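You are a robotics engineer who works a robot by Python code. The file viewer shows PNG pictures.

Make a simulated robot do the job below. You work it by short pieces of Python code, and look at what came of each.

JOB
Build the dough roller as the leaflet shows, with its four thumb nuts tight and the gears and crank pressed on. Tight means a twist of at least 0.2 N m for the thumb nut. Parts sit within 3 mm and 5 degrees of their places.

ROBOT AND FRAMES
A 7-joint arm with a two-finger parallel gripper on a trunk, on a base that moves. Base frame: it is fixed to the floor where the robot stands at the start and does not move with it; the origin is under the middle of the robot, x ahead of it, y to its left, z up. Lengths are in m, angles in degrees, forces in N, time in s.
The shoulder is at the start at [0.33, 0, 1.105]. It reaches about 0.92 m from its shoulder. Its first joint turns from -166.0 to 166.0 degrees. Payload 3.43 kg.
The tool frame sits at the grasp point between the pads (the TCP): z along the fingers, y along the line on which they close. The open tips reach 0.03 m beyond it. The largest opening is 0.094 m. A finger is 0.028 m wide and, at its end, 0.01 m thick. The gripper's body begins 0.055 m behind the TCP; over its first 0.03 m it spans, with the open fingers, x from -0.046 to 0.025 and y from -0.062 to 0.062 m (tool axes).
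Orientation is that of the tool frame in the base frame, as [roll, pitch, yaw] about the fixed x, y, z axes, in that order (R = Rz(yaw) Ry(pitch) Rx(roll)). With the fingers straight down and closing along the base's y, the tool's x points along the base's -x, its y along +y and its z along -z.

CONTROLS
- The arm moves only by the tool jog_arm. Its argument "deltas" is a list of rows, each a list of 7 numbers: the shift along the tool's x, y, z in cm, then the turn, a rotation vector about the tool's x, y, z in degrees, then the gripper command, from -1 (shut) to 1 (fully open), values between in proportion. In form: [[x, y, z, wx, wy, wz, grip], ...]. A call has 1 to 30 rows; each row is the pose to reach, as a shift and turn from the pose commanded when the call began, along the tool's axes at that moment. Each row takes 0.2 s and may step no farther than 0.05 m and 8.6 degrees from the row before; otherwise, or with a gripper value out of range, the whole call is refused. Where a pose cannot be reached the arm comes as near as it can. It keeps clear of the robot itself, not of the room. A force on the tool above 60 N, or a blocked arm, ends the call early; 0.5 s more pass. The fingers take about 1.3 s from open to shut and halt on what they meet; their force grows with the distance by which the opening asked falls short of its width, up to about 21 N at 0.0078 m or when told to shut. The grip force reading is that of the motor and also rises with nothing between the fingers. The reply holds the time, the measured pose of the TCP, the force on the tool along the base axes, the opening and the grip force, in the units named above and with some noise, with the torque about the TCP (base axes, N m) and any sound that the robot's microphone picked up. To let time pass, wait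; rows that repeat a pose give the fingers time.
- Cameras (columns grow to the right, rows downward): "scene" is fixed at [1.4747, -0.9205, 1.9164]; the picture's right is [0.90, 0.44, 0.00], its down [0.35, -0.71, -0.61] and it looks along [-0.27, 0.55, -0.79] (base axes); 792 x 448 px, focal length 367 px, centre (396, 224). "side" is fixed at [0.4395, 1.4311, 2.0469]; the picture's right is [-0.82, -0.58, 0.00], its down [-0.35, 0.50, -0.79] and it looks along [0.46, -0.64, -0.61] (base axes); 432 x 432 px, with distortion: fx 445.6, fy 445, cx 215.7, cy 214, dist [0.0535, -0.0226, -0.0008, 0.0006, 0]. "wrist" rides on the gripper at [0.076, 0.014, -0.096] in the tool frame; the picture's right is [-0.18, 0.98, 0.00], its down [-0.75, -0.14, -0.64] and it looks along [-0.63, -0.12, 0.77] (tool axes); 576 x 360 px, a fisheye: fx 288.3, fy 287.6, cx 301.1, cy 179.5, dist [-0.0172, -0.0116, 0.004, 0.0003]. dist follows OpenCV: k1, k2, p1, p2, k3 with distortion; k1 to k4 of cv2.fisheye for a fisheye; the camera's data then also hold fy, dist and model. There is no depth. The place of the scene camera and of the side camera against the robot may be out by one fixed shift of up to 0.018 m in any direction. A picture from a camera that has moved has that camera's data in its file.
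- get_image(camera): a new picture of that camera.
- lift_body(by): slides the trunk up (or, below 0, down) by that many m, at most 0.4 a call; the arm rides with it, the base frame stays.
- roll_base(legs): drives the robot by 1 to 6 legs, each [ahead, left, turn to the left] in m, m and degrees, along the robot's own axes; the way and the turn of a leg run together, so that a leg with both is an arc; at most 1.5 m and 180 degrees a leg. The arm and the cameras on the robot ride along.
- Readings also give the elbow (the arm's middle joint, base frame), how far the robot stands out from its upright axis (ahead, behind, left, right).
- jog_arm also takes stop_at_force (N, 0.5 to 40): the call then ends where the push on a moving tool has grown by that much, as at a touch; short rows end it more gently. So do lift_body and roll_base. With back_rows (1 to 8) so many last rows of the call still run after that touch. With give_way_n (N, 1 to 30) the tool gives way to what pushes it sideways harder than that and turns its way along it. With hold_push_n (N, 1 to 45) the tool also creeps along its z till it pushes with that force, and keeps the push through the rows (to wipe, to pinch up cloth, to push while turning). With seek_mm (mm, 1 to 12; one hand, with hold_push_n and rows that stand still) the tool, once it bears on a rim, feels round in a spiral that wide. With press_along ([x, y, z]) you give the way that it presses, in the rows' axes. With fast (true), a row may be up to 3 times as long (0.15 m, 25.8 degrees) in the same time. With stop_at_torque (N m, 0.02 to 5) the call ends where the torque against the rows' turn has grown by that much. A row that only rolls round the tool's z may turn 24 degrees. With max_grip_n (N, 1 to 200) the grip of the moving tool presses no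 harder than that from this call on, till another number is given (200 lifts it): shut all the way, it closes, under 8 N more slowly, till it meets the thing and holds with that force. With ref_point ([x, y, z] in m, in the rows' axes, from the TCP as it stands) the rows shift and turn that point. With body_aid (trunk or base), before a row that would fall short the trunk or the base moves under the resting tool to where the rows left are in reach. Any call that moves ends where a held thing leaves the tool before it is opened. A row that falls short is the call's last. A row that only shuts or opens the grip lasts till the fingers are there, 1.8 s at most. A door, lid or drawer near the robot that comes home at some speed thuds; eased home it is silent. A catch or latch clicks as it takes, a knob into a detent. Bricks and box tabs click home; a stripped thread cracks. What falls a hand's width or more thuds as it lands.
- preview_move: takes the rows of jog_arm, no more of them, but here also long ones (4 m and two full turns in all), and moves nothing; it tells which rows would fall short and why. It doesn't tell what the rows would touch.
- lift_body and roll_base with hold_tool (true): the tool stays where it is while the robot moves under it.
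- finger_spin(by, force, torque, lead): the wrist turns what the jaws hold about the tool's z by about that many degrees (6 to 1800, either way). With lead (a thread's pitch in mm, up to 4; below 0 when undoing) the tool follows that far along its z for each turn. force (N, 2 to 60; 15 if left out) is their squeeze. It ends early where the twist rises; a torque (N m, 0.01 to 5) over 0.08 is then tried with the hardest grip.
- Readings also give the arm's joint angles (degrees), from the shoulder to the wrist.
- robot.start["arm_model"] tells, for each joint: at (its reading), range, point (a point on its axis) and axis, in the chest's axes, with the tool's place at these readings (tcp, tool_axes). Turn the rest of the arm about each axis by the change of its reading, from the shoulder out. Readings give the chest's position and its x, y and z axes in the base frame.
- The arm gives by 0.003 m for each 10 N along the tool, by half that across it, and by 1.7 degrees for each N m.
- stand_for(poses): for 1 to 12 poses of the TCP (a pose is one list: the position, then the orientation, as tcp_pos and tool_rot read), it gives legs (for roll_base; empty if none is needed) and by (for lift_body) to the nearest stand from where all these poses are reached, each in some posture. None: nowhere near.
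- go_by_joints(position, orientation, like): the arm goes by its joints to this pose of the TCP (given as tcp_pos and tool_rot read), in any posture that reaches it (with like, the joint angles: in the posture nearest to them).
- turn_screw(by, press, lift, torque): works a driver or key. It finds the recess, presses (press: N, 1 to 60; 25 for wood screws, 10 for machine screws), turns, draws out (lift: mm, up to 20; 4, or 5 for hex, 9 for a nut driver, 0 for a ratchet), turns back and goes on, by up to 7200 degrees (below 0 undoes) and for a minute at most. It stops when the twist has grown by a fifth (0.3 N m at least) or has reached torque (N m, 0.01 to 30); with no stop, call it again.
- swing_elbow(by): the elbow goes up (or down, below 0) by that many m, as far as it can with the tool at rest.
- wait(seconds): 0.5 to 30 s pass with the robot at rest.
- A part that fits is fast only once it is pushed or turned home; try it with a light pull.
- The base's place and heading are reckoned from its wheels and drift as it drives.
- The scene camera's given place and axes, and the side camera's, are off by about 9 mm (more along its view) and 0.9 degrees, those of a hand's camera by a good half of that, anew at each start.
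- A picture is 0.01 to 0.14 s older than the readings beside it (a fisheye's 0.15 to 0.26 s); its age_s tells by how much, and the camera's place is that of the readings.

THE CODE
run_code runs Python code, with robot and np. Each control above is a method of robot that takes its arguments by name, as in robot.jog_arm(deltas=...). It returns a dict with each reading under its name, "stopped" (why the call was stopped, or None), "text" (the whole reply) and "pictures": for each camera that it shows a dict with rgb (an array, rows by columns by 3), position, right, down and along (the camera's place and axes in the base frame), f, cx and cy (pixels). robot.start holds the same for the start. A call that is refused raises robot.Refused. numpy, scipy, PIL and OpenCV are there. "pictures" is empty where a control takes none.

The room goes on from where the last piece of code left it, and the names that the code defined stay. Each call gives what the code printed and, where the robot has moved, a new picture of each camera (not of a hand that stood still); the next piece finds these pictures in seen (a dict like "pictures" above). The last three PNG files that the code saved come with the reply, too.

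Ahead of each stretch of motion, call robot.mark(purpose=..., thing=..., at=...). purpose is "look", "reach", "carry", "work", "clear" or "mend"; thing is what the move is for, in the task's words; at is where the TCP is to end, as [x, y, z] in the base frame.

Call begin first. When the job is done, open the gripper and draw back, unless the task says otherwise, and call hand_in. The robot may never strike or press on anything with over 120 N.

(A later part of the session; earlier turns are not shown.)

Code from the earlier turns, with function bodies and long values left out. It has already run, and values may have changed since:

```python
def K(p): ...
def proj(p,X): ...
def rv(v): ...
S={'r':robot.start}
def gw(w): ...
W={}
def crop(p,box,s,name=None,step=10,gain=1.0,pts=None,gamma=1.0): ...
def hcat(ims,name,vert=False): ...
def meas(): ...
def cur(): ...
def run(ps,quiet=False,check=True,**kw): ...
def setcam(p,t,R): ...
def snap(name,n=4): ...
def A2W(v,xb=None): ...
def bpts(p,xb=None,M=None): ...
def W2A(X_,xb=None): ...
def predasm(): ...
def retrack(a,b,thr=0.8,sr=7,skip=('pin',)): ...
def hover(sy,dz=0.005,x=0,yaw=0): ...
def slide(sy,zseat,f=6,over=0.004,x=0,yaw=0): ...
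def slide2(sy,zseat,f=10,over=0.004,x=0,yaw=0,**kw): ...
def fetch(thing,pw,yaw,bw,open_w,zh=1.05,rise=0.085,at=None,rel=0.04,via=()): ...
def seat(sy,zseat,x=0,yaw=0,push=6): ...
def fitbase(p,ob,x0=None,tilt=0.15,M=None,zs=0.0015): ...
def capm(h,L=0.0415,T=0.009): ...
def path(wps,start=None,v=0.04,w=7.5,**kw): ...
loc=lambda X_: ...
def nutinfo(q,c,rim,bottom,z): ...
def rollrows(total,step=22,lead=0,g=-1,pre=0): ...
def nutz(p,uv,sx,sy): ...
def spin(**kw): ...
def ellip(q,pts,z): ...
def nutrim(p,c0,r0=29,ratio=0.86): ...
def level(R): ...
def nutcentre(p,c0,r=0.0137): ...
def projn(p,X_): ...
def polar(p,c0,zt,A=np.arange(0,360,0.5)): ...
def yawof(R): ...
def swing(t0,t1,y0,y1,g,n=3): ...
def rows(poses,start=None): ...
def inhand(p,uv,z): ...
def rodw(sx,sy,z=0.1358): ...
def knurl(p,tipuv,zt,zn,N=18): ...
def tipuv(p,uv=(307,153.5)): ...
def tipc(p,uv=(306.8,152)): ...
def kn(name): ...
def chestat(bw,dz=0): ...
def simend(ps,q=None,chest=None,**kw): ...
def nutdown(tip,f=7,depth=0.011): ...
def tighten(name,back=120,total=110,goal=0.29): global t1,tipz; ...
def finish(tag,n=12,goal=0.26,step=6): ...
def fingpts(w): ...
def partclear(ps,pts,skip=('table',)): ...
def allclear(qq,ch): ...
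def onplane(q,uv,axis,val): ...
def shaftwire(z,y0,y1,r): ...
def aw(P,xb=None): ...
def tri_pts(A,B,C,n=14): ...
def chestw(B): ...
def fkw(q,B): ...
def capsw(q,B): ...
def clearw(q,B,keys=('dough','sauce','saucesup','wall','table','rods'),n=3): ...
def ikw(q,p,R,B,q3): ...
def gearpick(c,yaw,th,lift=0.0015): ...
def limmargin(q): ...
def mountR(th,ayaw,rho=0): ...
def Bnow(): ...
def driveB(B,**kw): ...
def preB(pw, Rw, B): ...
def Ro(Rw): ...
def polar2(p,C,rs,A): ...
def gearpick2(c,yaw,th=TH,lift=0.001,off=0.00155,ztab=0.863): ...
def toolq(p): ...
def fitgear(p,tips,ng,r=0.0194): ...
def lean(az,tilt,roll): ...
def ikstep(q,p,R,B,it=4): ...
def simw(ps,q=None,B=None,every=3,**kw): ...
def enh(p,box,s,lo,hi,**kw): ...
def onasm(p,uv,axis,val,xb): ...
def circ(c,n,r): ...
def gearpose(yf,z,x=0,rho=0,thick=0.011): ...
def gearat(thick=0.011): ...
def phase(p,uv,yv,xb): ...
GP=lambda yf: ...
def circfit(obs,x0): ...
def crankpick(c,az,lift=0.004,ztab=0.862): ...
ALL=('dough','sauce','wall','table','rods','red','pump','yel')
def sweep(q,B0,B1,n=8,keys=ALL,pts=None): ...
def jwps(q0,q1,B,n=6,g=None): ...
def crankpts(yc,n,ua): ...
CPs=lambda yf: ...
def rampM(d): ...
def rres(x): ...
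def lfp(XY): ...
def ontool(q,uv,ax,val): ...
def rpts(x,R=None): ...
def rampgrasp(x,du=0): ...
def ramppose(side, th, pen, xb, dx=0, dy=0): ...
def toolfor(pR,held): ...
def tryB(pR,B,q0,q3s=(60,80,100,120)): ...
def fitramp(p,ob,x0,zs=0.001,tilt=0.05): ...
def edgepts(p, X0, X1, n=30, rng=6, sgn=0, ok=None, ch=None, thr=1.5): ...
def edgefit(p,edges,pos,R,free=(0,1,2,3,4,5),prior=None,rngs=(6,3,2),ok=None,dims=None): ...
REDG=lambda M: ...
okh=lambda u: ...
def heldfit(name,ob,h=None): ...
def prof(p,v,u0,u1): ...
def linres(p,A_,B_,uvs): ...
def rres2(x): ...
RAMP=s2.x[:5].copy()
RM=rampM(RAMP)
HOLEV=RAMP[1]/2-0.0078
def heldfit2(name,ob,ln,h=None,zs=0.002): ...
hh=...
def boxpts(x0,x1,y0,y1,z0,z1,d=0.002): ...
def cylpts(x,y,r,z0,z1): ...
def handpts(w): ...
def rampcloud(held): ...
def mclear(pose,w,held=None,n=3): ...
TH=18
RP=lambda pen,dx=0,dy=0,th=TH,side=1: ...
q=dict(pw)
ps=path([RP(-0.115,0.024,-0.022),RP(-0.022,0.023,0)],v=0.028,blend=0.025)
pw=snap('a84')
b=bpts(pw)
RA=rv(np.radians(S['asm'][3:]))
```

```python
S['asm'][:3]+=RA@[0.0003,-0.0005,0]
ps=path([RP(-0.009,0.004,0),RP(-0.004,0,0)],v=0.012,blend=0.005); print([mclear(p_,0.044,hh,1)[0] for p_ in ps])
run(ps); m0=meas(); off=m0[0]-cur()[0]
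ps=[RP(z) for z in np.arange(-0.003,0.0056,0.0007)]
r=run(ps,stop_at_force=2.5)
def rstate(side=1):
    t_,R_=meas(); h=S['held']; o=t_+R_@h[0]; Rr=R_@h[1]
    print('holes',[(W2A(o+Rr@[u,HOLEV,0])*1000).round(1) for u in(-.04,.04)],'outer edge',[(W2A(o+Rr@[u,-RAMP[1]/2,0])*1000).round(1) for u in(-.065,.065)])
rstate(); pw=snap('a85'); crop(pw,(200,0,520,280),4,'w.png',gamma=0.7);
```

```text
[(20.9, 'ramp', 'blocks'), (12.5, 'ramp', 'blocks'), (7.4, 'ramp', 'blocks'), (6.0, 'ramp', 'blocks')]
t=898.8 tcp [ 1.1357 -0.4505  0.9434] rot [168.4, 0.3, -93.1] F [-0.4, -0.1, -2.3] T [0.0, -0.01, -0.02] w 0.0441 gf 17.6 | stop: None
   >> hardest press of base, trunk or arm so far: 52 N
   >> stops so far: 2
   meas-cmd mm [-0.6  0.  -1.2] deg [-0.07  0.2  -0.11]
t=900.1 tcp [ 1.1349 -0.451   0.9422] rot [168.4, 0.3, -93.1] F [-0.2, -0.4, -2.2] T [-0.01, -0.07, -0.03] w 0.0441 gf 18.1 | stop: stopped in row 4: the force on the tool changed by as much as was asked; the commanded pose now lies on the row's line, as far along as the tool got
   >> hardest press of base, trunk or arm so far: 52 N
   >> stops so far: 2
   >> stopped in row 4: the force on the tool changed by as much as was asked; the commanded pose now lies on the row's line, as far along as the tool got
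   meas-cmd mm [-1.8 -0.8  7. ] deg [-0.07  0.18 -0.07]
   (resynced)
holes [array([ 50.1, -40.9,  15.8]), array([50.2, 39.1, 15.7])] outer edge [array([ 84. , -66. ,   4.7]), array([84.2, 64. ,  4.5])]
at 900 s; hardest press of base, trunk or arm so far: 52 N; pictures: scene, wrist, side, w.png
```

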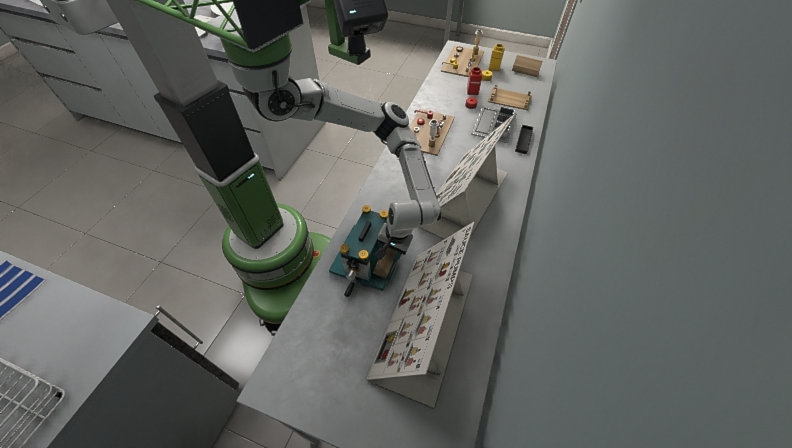

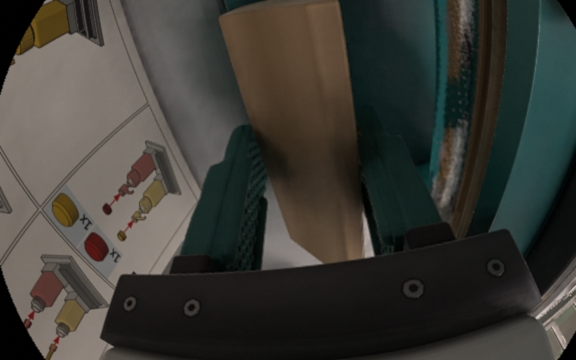

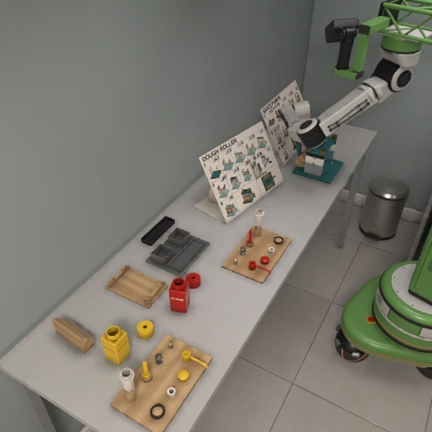

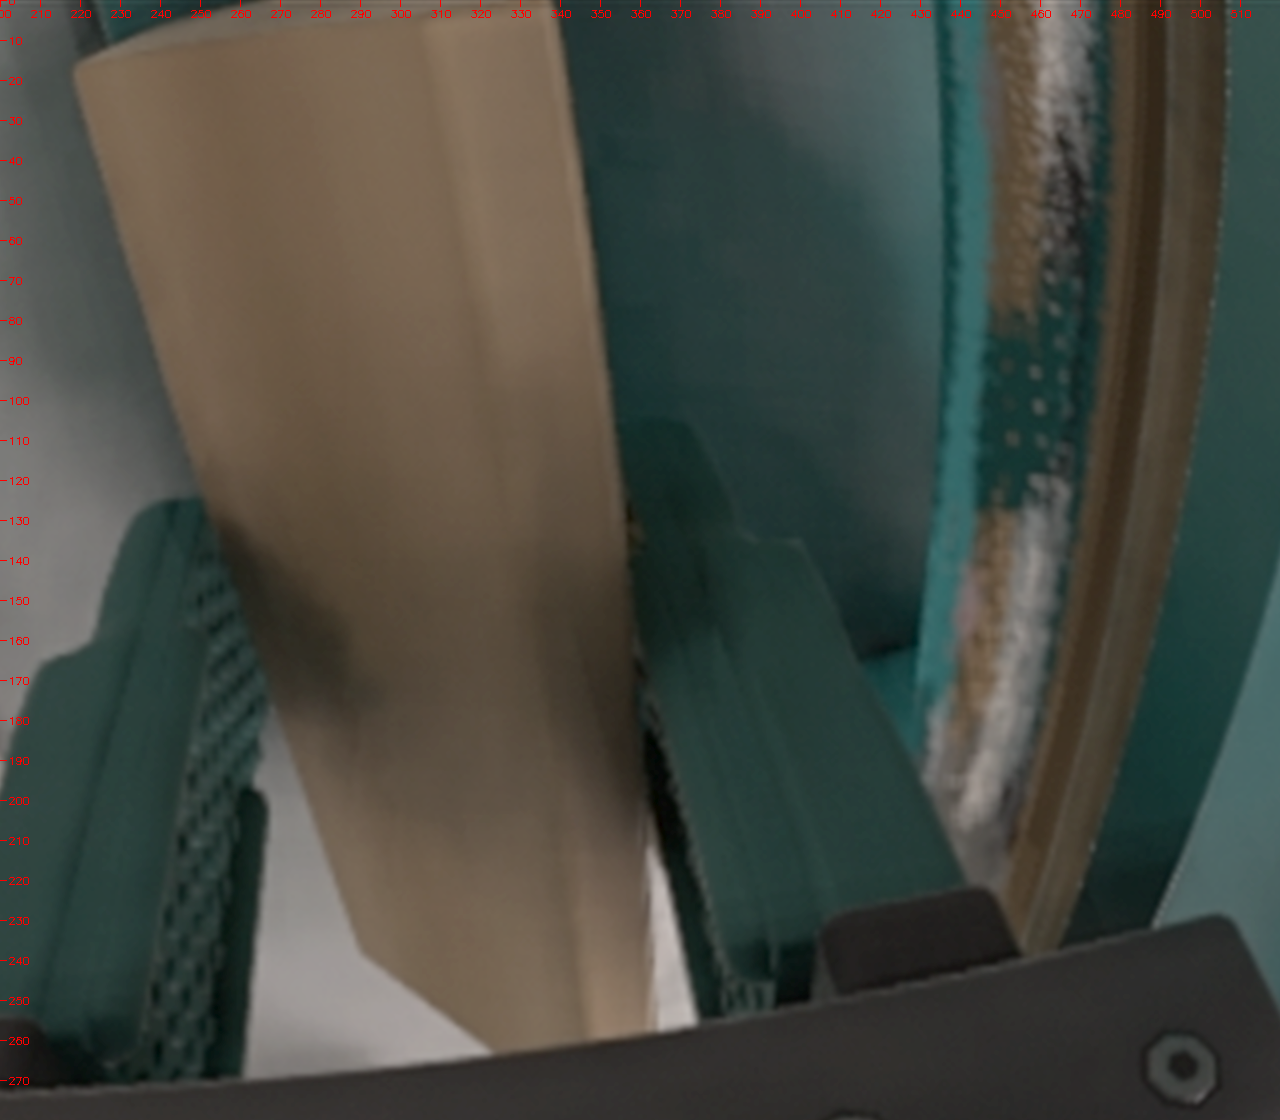

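```python
def plateedge(p,side=1,ys=(-.05,.02)):
    for z in(0.1125,0.120):
        e=edgepts(p,A2W([side*.042,ys[0]*side,z]),A2W([side*.042,ys[1]*side,z]),n=8,rng=9); print(z,[(onasm(p,u,2,z,S['asm'])[:2]*1000).round(1).tolist() for f,u in e])
plateedge(pw)
print('block foot',[(onasm(pw,u,2,0,S['asm'])*1000).round(1) for u in[(416,165.5),(429,161.5)]])
print('base edge',[(onasm(pw,u,2,0,S['asm'])*1000).round(1) for u in[(217,1),(221.5,12),(222,1),(226,10)]])
hcat([enh(pw,(205,0,255,35),10,20,160,step=5),enh(pw,(295,0,365,60),8,20,160,step=5),enh(pw,(275,215,375,270),8,20,190,step=5)],'w.png',vert=True);
for n in('a84','a85'): print(n,prof(W[n],40,308,350)); print(prof(W[n],40,218,232),np.round(W[n]['rgb'][5:16,250:255].astype(float).mean((1,2))),prof(W[n],225,278,292))
```

```text
0.1125 [[41.1, -47.7], [40.9, -38.0], [40.7, -28.4], [40.7, -18.8], [40.7, -9.2]]
0.12 [[41.0, -47.6], [40.9, -38.0], [41.0, -28.4], [41.0, -18.9]]
block foot [array([-10.7,  69. ,   0. ]), array([-23. ,  69.1,   0. ])]
base edge [array([ 96.2, -72.3,   0. ]), array([ 95.5, -66. ,   0. ]), array([ 93.8, -71.5,   0. ]), array([ 93.1, -66.3,   0. ])]
a84 [72 72 71 72 75 78 81 83 85 88 89 89 89 89 89 89 89 88 88 88 88 87 87 87 87 86 86 86 86 86 86 85 85 87 96 96 85 62 33 27 29 28]
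[54 55 54 54 54 55 59 68 71 71 71 72 72 73] [88. 89. 87. 85. 82. 71. 64. 63. 64. 64. 64.] [124 124 125 126 128 129 123 101  81  71  71  72  73  74]
a85 [69 69 68 69 71 73 75 76 77 79 80 79 78 78 77 76 75 75 75 75 75 74 74 73 73 73 73 73 73 73 73 72 72 74 81 79 65 44 25 22 23 23]
[45 45 45 45 44 45 53 65 68 68 68 69 70 71] [64. 68. 68. 67. 66. 61. 59. 60. 61. 61. 61.] [111 112 112 112 113 113 111  95  80  72  70  72  72  73]
at 900 s; hardest press of base, trunk or arm so far: 52 N; pictures: w.png
```

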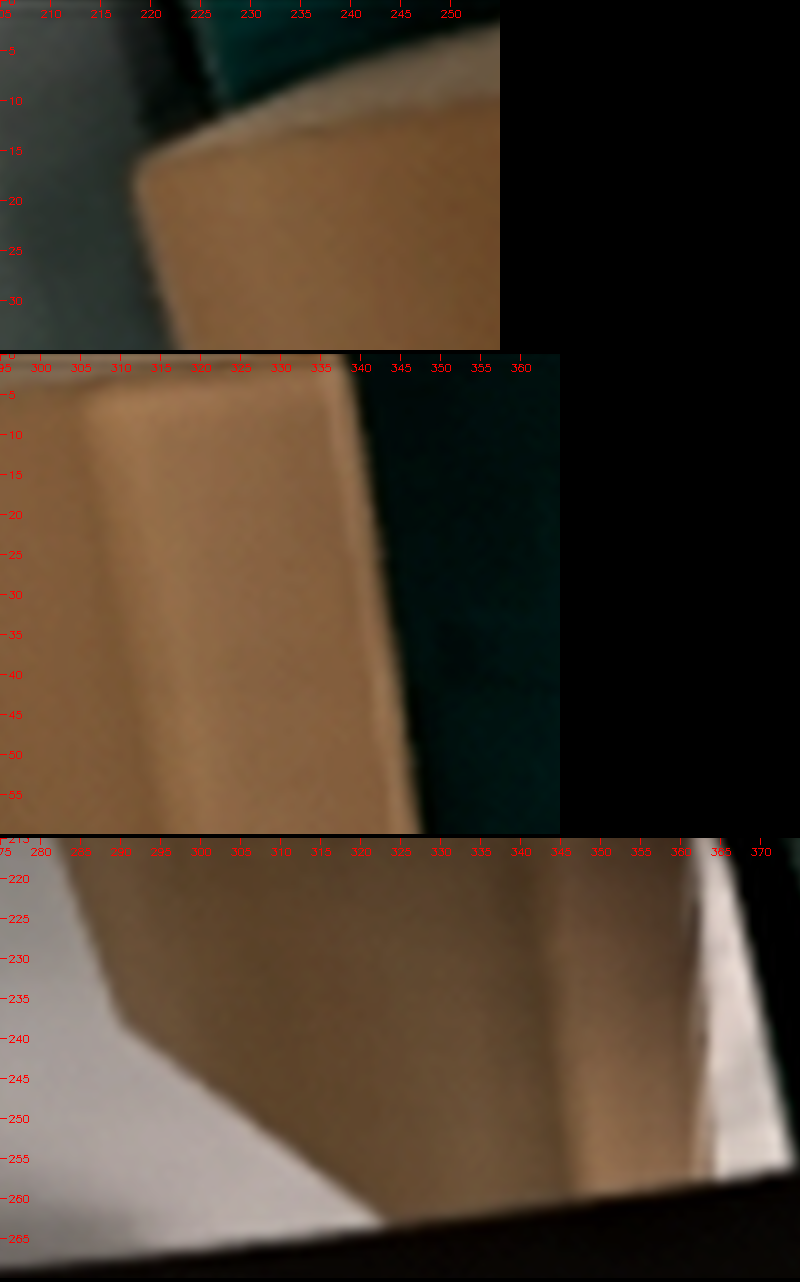

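```python
ims=[]
for n,c in [('a30',(176,68)),('a30',(254,46)),('a61',(344,25)),('a15',(424,74)),('a7',(364,70)),('a18',(376,84)),('a23',(239,34)),('a21',(235,28))]:
    ims.append(crop(W[n],(c[0]-14,c[1]-14,c[0]+14,c[1]+14),14,step=5,gamma=0.7))
hcat([hcat(ims[:4],None),hcat(ims[4:],None)],'w.png',vert=True)
hcat([crop(W['leaf1'],(385,30,460,85),12,step=0)[::-1,::-1],crop(W['ra1g'],(60,120,165,230),7,step=0)[::-1,::-1]],'lf.png');
```

```text
at 900 s; hardest press of base, trunk or arm so far: 52 N; pictures: w.png, lf.png
```

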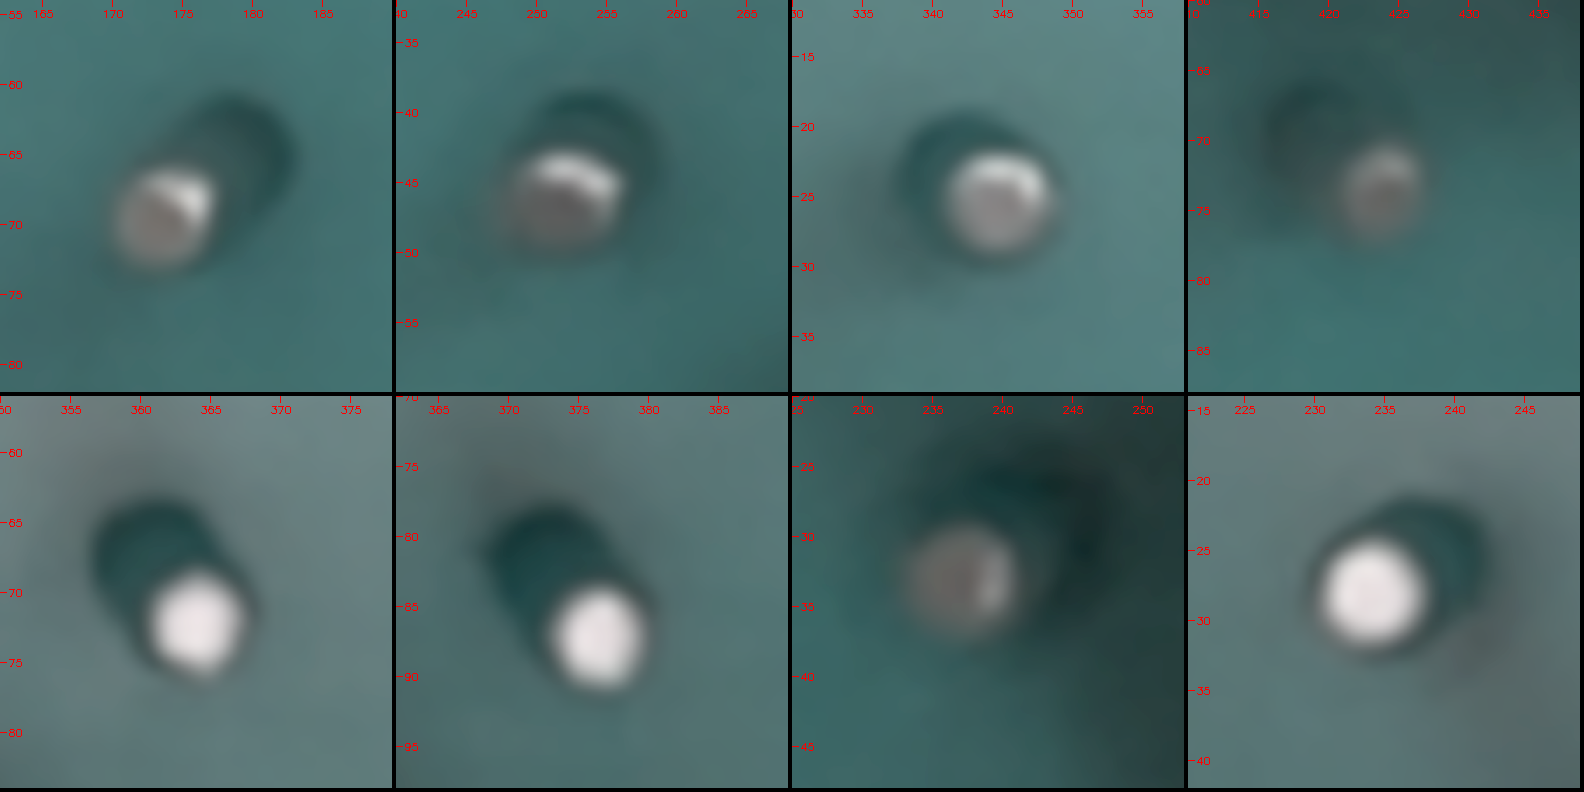

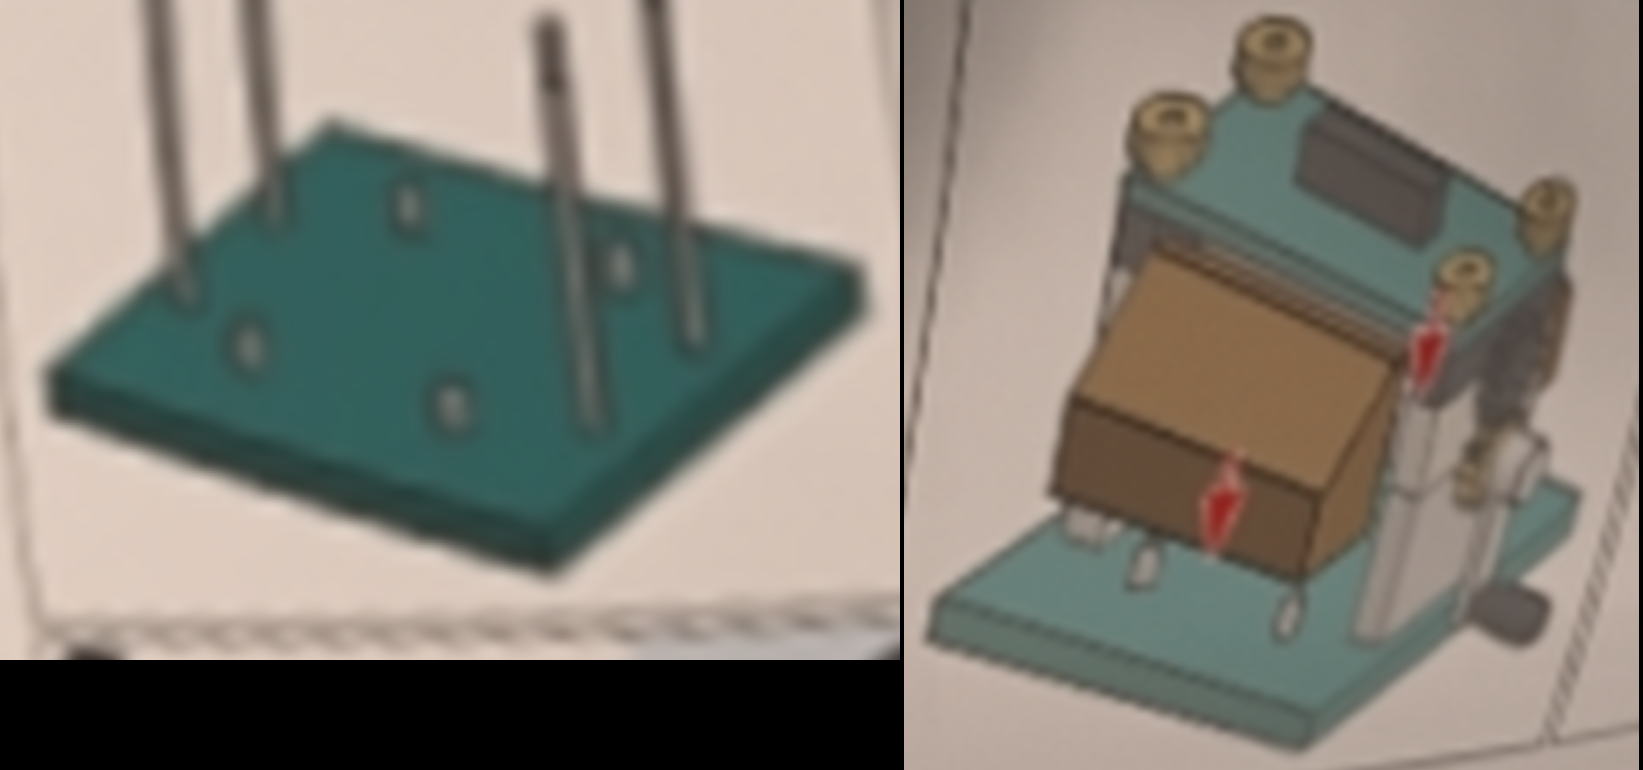

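```python
def fdir(r=None):
    r=r or S['r']; RA=rv(np.radians(S['asm'][3:])); F=np.array(r['contact_force'])
    for l in r['text'].split('\n'):
        if l.startswith('mean force'): F=np.array(eval(l.split(':')[1]))
    print('F asm',((F-[0,0,-2.2])@RA).round(1),'T asm',(np.array(r['torque'])@RA).round(2))
p0,R0=cur(); dxv=RA@[0.0015,0.0004,0]
ps=[(p0+dxv*0.6+[0,0,0.0004],R0,-1),(p0+dxv+[0,0,0.0002],R0,-1)]+[(p0+dxv-[0,0,z],R0,-1) for z in np.arange(0.0006,0.0068,0.0006)]
r=run(ps,stop_at_force=3); rstate(); fdir()
```

```text
t=902.0 tcp [ 1.138  -0.451   0.9428] rot [168.4, 0.3, -93.1] F [0.8, -0.4, -1.7] T [-0.04, 0.02, 0.01] w 0.0441 gf 18.0 | stop: stopped in row 7: the force on the tool changed by as much as was asked; the commanded pose now lies on the row's line, as far along as the tool got
   >> hardest press of base, trunk or arm so far: 52 N
   >> stops so far: 2
   >> stopped in row 7: the force on the tool changed by as much as was asked; the commanded pose now lies on the row's line, as far along as the tool got
   meas-cmd mm [1.4 0.  6.8] deg [-0.06  0.04  0.01]
   (resynced)
holes [array([ 53. , -40.5,  16.1]), array([53.1, 39.5, 15.9])] outer edge [array([ 87. , -65.6,   5. ]), array([87.1, 64.4,  4.7])]
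F asm [ 0.8 -0.4  0.5] T asm [-0.04  0.02  0.01]
at 902 s; hardest press of base, trunk or arm so far: 52 N; pictures: scene, wrist, side
```

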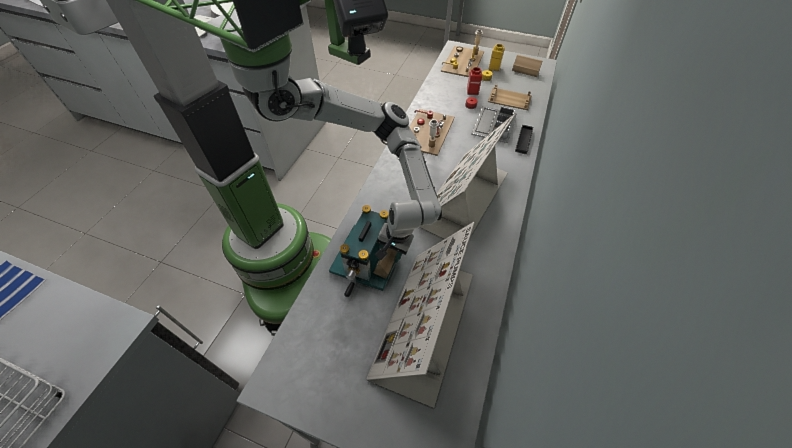

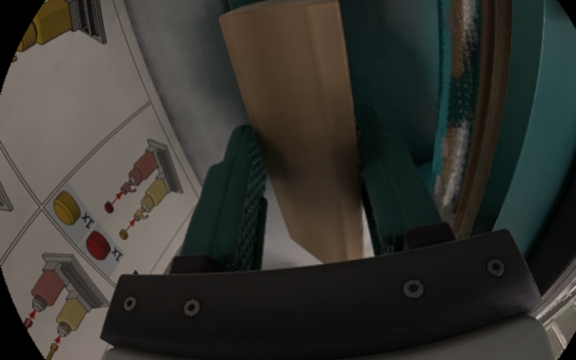

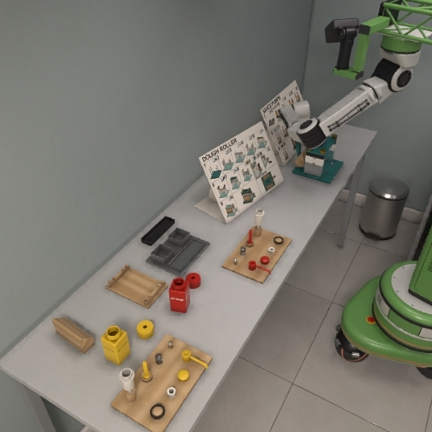

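```python
robot.mark(purpose='work',thing='first ramp',at=[float(v) for v in RP(0.003)[0]])
p0,R0=cur(); dn=[float(v) for v in R0.T@[0,0,-1]]
r=run([(p0,R0,-1)]*8,check=False,hold_push_n=4,press_along=dn); rstate(); fdir()
pw=snap('a86'); plateedge(pw)
for n in('a85','a86'): print(n,prof(W[n],40,308,350)); print(prof(W[n],40,218,232),np.round(W[n]['rgb'][5:16,250:255].astype(float).mean((1,2))),prof(W[n],225,278,292))
```

```text
t=903.8 tcp [ 1.1382 -0.451   0.9425] rot [168.2, 0.1, -93.0] F [0.1, -0.3, 1.5] T [-0.1, 0.12, -0.05] w 0.0441 gf 18.1 | stop: None
   >> mean force: [-0.22, 0.2, 1.64]
   >> hardest press of base, trunk or arm so far: 52 N
   >> stops so far: 2
   meas-cmd mm [0.5 0.4 0.2] deg [-0.06  0.14 -0.02]
   (resynced)
holes [array([ 53.4, -40.1,  16.4]), array([53.5, 39.9, 16.1])] outer edge [array([ 87.3, -65.2,   5.2]), array([87.4, 64.8,  4.8])]
F asm [-0.2  0.2  3.8] T asm [-0.11  0.11 -0.05]
0.1125 [[41.7, -47.8], [41.4, -38.3], [41.4, -28.8], [41.4, -19.3], [41.3, -9.7], [41.2, -0.2]]
0.12 [[41.4, -47.7], [41.4, -38.2], [41.4, -28.7], [41.4, -19.3], [45.9, -13.8]]
a85 [69 69 68 69 71 73 75 76 77 79 80 79 78 78 77 76 75 75 75 75 75 74 74 73 73 73 73 73 73 73 73 72 72 74 81 79 65 44 25 22 23 23]
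[45 45 45 45 44 45 53 65 68 68 68 69 70 71] [64. 68. 68. 67. 66. 61. 59. 60. 61. 61. 61.] [111 112 112 112 113 113 111  95  80  72  70  72  72  73]
a86 [70 69 70 71 74 75 77 78 80 83 82 81 81 81 79 78 77 77 77 77 76 76 76 76 75 75 75 75 75 75 74 73 75 80 80 74 54 33 25 25 25 25]
[46 46 47 46 45 45 53 65 69 69 69 69 70 71] [65. 69. 70. 69. 68. 64. 60. 61. 62. 62. 62.] [113 114 115 115 116 117 116 101  82  72  71  72  72  73]
at 904 s; hardest press of base, trunk or arm so far: 52 N; pictures: scene, wrist, side
```

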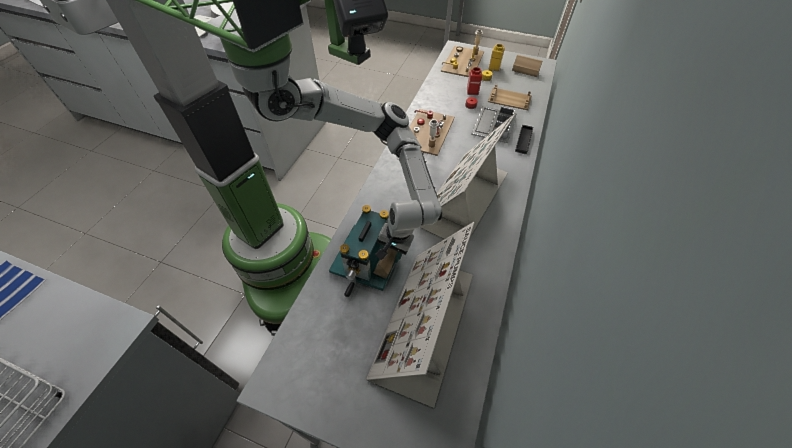

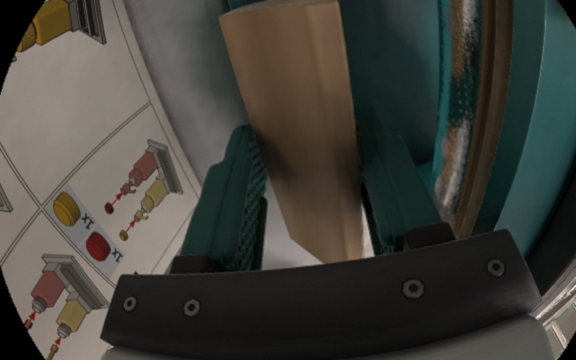

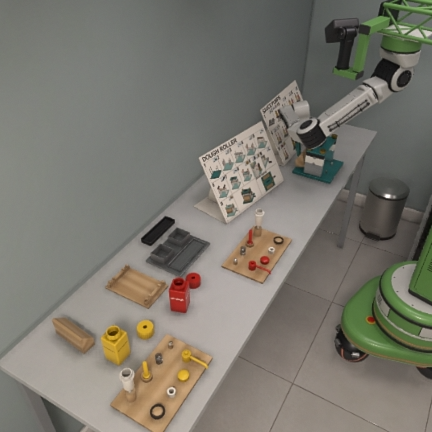

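```python
hcat([hcat([enh(W[n],(205,0,255,30),10,20,160,step=5),enh(W[n],(295,0,355,30),10,20,160,step=5),enh(W[n],(278,225,335,268),7,20,190,step=5),enh(W[n],(400,145,440,175),8,5,80,step=5)],None) for n in('ra1g','a84','a85','a86')],'w.png',vert=True);
for n in('a84','a85','a86'):
    print(n,W2A(W[n]['position']).round(4),W2A(W[n]['meas'][0]).round(4),prof(W[n],4,208,240))
```

```text
a84 [ 0.11   -0.0722  0.1698] [0.102  0.0013 0.0819] [75 74 74 73 72 71 71 71 71 71 70 69 69 68 67 66 65 65 64 63 63 62 62 62 61 60 59 59 58 56 56 55]
a85 [ 0.0857 -0.0735  0.1494] [0.0784 0.0002 0.0612] [57 56 56 56 55 53 52 51 48 42 36 33 31 28 22 19 23 35 41 36 33 32 30 29 28 28 28 27 27 27 26 26]
a86 [ 0.0894 -0.0724  0.15  ] [0.0818 0.0011 0.0616] [58 58 57 57 56 55 54 53 52 50 49 48 45 39 35 32 28 24 20 19 26 37 38 33 31 30 29 29 29 29 30 30]
at 904 s; hardest press of base, trunk or arm so far: 52 N; pictures: w.png
```

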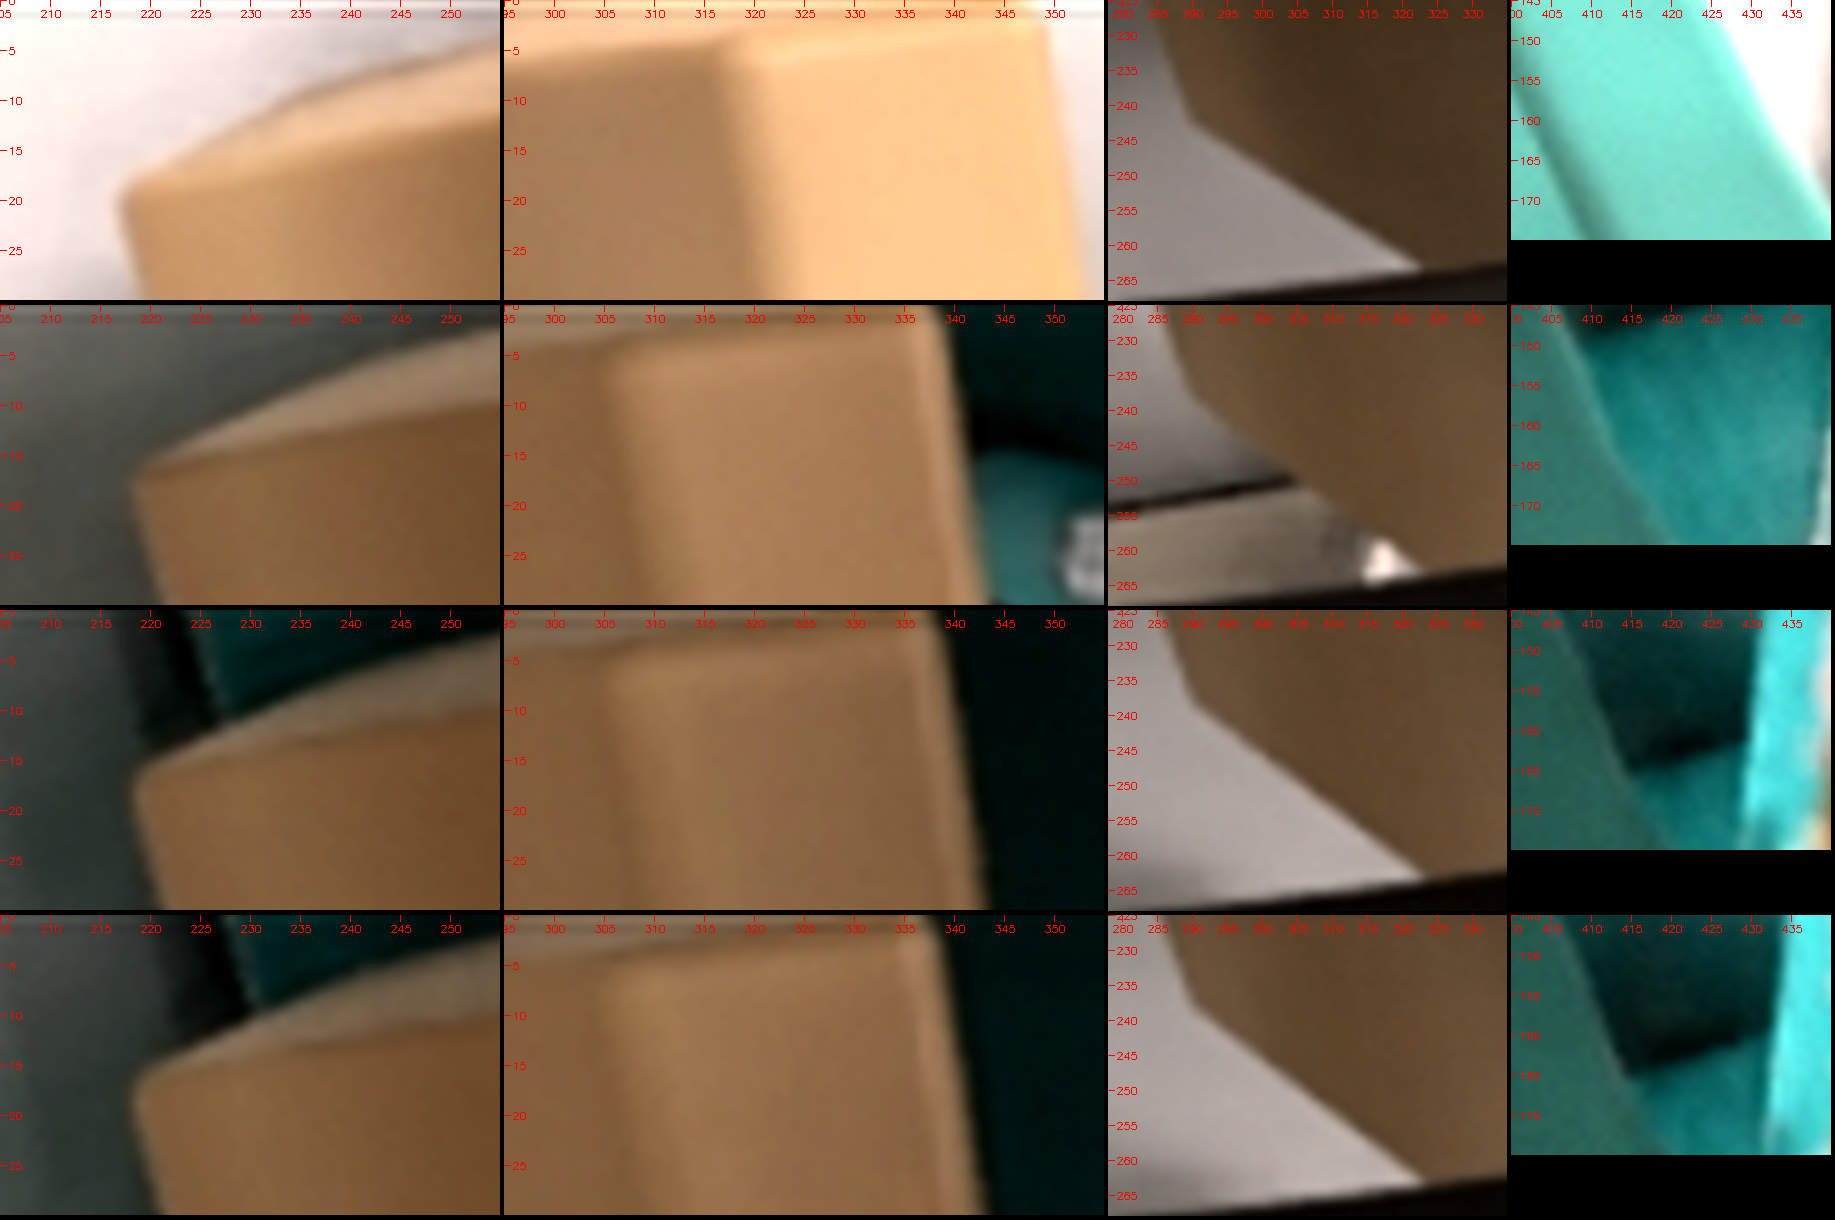

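```python
ob=dict(ntl=(218.1,16.4),nsi=(305.7,4.2),nth=(337.5,2.0),nbl=(240,6),ftl=(289.8,238.2))
ob.pop('nbl')
ln=[('nsi','fsi',[(312.7,40),(346,255)]),('nth','fth',[(343.2,40),(362.6,255)]),('ftl','fsi',[(322.5,263.3)]),('nbh','fbh',[(344.6,40),(364.3,255)]),('ntl','nbl',[(232,9.2)]),('nbl','nbh',[(252,2)])]
h2=heldfit2('a86',ob,ln,zs=0.01)
h2b=heldfit2('a86',ob,ln[:3],zs=0.01)
for n,u in(('a85',224.3),('a86',228.4)):
    print(n,(onasm(W[n],(u,4),2,0,S['asm'])*1000).round(1))
    plateedge(W[n],ys=(-.05,-.02))
S['held']=h2; rstate()
```

```text
a86 pos [ 1.6  4.3 52.4] rot [-6.43  0.55  0.14] hole [ 1.6 18.2 50.8] res [ 0.7 -0.9 -0.6  1.3  0.4 -1.   1.4 -0.1 -0.8 -0.4  0.8  0.5 -0.5 -1.  -0.7 -0.   0.  -0.   0.1  0.1]
   sd [0.13 0.14 0.24 0.13 0.11 0.05]
a86 pos [ 0.9  2.5 54.2] rot [-4.84  0.07  0.19] hole [ 0.8 16.4 53. ] res [ 0.1  0.3  0.1  1.  -0.1 -1.1 -0.1 -0.2 -0.2 -0.4  0.3  0.2 -0.   0.   0.   0.1]
   sd [0.23 0.31 0.39 0.29 0.17 0.06]
a85 [ 93.1 -69.6   0. ]
0.1125 [[41.0, -48.9], [40.9, -44.7], [41.0, -40.7], [40.9, -36.5], [40.7, -32.4], [40.7, -28.3], [40.7, -20.0]]
0.12 [[41.0, -48.8], [41.0, -44.7], [40.9, -40.6], [40.9, -36.4], [40.9, -32.4], [41.0, -28.3], [40.9, -24.1], [41.0, -20.1]]
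a86 [ 94.5 -68.2   0. ]
0.1125 [[41.7, -49.0], [41.6, -45.0], [41.6, -40.9], [41.4, -36.8], [41.3, -32.7], [41.4, -28.7], [41.4, -24.6], [41.3, -20.5]]
0.12 [[41.4, -48.9], [41.4, -44.9], [41.4, -40.8], [41.4, -36.7], [41.4, -32.6], [41.4, -28.6], [41.4, -24.5], [41.4, -20.5]]
holes [array([ 53.6, -40.4,  15.9]), array([53.7, 39.6, 15.2])] outer edge [array([ 87.5, -65.6,   5. ]), array([87.7, 64.4,  3.8])]
at 904 s; hardest press of base, trunk or arm so far: 52 N; pictures: none, as the robot has not moved
```

```python
S['held']=hh=h2b; rstate()
p0,R0=cur(); print(mclear((p0+RA@[-.005,0,-.004],R0),0.044,hh))
ps=[(p0+RA@[-d,0,0],R0,-1) for d in np.linspace(0.0005,0.004,8)]; ps+=[ps[-1]]*6
r=run(ps,check=False,hold_push_n=3,press_along=dn); rstate(); fdir()
pw=snap('a87'); plateedge(pw,ys=(-.05,-.02)); print(prof(pw,4,208,240)); print(prof(pw,40,308,350))
```

```text
holes [array([ 54.7, -39.7,  13.1]), array([55.1, 40.3, 13.1])] outer edge [array([ 88.9, -64.8,   2.9]), array([89.5, 65.2,  2.8])]
[(1.2, 'body', 'plate'), (5.1, 'ramp', 'blocks'), (6.2, 'fing', 'plate')]
t=906.8 tcp [ 1.1339 -0.4518  0.9387] rot [168.4, 0.1, -93.1] F [0.4, 0.3, 1.2] T [-0.12, -0.04, 0.0] w 0.0441 gf 18.2 | stop: None
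   >> mean force: [0.24, 0.3, 0.81]
   >> hardest press of base, trunk or arm so far: 52 N
   >> stops so far: 2
   meas-cmd mm [-0.1 -0.7 -4.3] deg [-0.02 -0.23 -0.06]
   (resynced)
holes [array([ 50.8, -40.4,   8.7]), array([51.3, 39.6,  8.6])] outer edge [array([ 85. , -65.6,  -1.3]), array([85.8, 64.4, -1.5])]
F asm [0.2 0.3 3. ] T asm [-0.12 -0.05  0.  ]
0.1125 [[42.5, -49.2], [42.4, -45.2], [42.3, -41.2], [42.3, -37.1], [42.2, -33.1], [42.2, -29.1], [42.1, -25.0], [42.2, -21.1]]
0.12 [[42.5, -49.3], [42.4, -45.3], [42.4, -41.2], [42.5, -37.3], [42.5, -33.3], [42.6, -29.4], [42.6, -25.4], [42.7, -21.5]]
[54 53 52 51 50 44 39 37 35 30 24 20 20 32 43 39 35 34 33 32 32 31 31 30 29 28 27 26 25 24 24 24]
[69 68 69 71 73 75 77 78 80 81 80 79 79 79 77 76 76 75 75 75 74 74 73 73 72 72 72 71 71 70 69 68 70 75 73 65 47 29 24 25 24 24]
at 907 s; hardest press of base, trunk or arm so far: 52 N; pictures: scene, wrist, side
```

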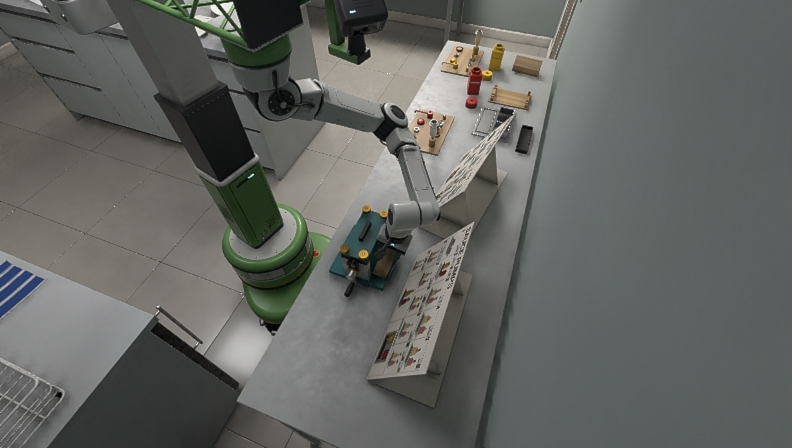

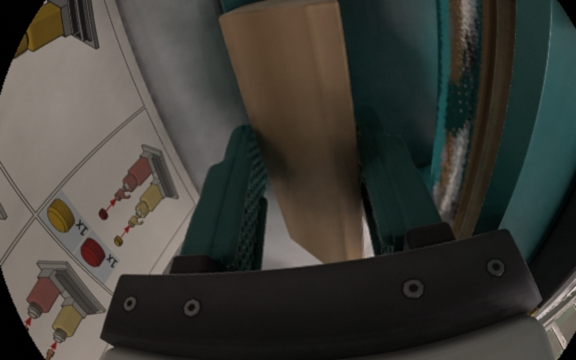

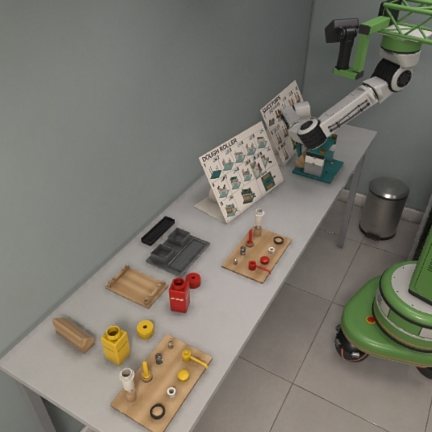

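```python
p0,R0=cur(); print(mclear((p0+[0,0,.0005],R0),0.051))
piv=A2W([0.045,0,0.1125]); ey=RA[:,1]
def wd(p0,R0,d,a,side=1):
    D=rv(np.radians(a*side)*ey); pv=A2W([0.045*side,0,0.1125]); return pv+D@(p0-R0[:,2]*d-pv),D@R0
pa=(p0+[0,0,0.0006],R0,gw(0.051))
ps=[pa]+path([(*wd(p0,R0,0.022,2),gw(0.051)),(*wd(p0,R0,0.042,6),gw(0.051)),(*wd(p0,R0,0.06,7),gw(0.051))],start=pa,v=0.007,w=3,blend=0.005)
print(len(ps),[mclear(p_,0.051,None,1)[0][0] for p_ in ps]); simw(ps,keys=ALL,every=4)
robot.mark(purpose='clear',thing='first ramp',at=[float(v) for v in ps[-1][0]])
run(ps[:1],check=False); fdir()
pw=snap('a88'); crop(pw,(200,0,520,280),4,'w.png',gamma=0.7);
```

```text
[(1.2, 'body', 'plate'), (3.5, 'fing', 'plate'), (17.6, 'cam', 'nuts')]
11 [1.3, 3.5, 5.1, 5.4, 5.5, 5.6, 5.5, 5.3, 7.0, 8.6, 9.9]
0 [ 1.187 -0.356  0.939] [ -69.   58.  108.  104.  -64.  -89. -146.] e0.000 (0.035, 'cam', 'rods')
4 [ 1.191 -0.356  0.961] [ -67.   59.  105.  104.  -68.  -92. -146.] e0.000 (0.054, 'cam', 'rods')
8 [ 1.197 -0.356  0.985] [ -65.   61.  102.  102.  -74.  -96. -145.] e0.000 (0.056, 'wrist', 'sauce')
10 [ 1.199 -0.356  0.992] [ -65.   62.  102.  102.  -75.  -96. -145.] e0.000 (0.055, 'wrist', 'sauce')
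worst (0.035, 'cam', 'rods')
t=907.5 tcp [ 1.1326 -0.4506  0.9375] rot [168.4, 0.1, -93.1] F [-0.7, 0.7, -0.2] T [0.0, -0.01, 0.01] w 0.0516 gf 0.2 | stop: None
   >> hardest press of base, trunk or arm so far: 52 N
   >> stops so far: 2
   meas-cmd mm [-1.1  0.5 -1. ] deg [0.03 0.03 0.01]
F asm [-0.7  0.7  2. ] T asm [ 0.   -0.01  0.01]
at 908 s; hardest press of base, trunk or arm so far: 52 N; pictures: scene, wrist, side, w.png
```

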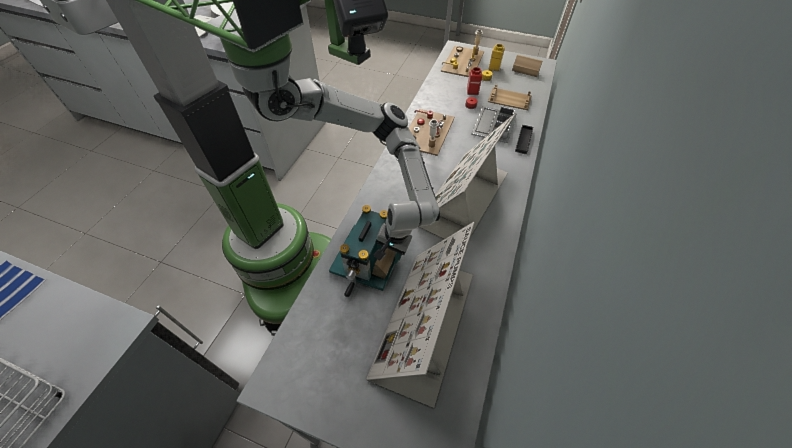

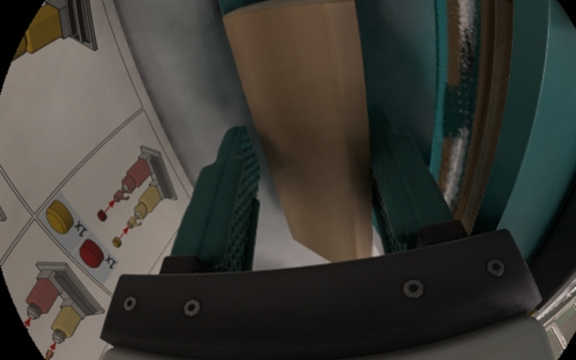

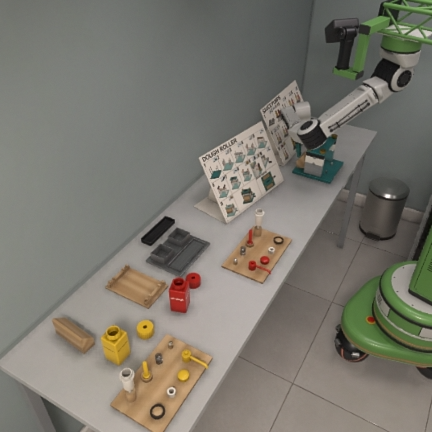

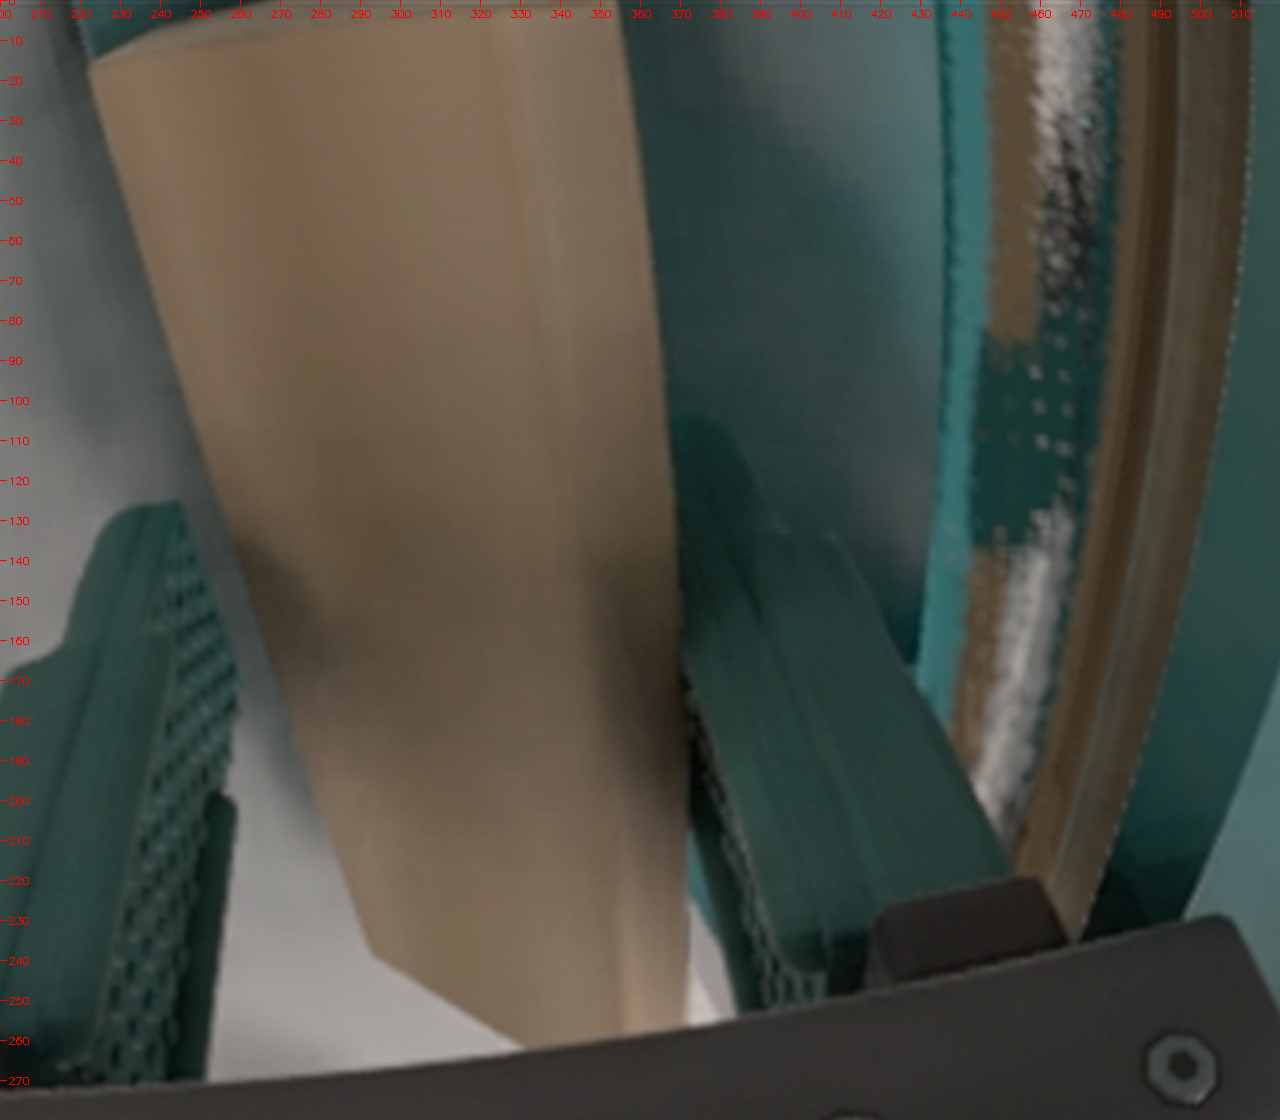

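```python
run(ps[1:]); fdir()
pw=snap('a89')
def seated(side):
    pos,R=ramppose(side,0,0.0141,S['asm']); return np.array(list(RM.values()))@R.T+pos
crop(pw,(180,0,500,280),4,'w.png',gamma=0.7,pts=proj(pw,seated(1)));
```

```text
t=909.8 tcp [ 1.1459 -0.4527  0.9918] rot [161.6, 0.2, -93.0] F [0.1, -0.2, 0.2] T [0.02, 0.02, -0.02] w 0.0511 gf 0.0 | stop: None
   >> hardest press of base, trunk or arm so far: 52 N
   >> stops so far: 2
   meas-cmd mm [ 0.1  0.3 -0.1] deg [ 0.07 -0.15  0.18]
F asm [ 0.1 -0.2  2.4] T asm [ 0.02  0.02 -0.02]
at 910 s; hardest press of base, trunk or arm so far: 52 N; pictures: scene, wrist, side, w.png
```

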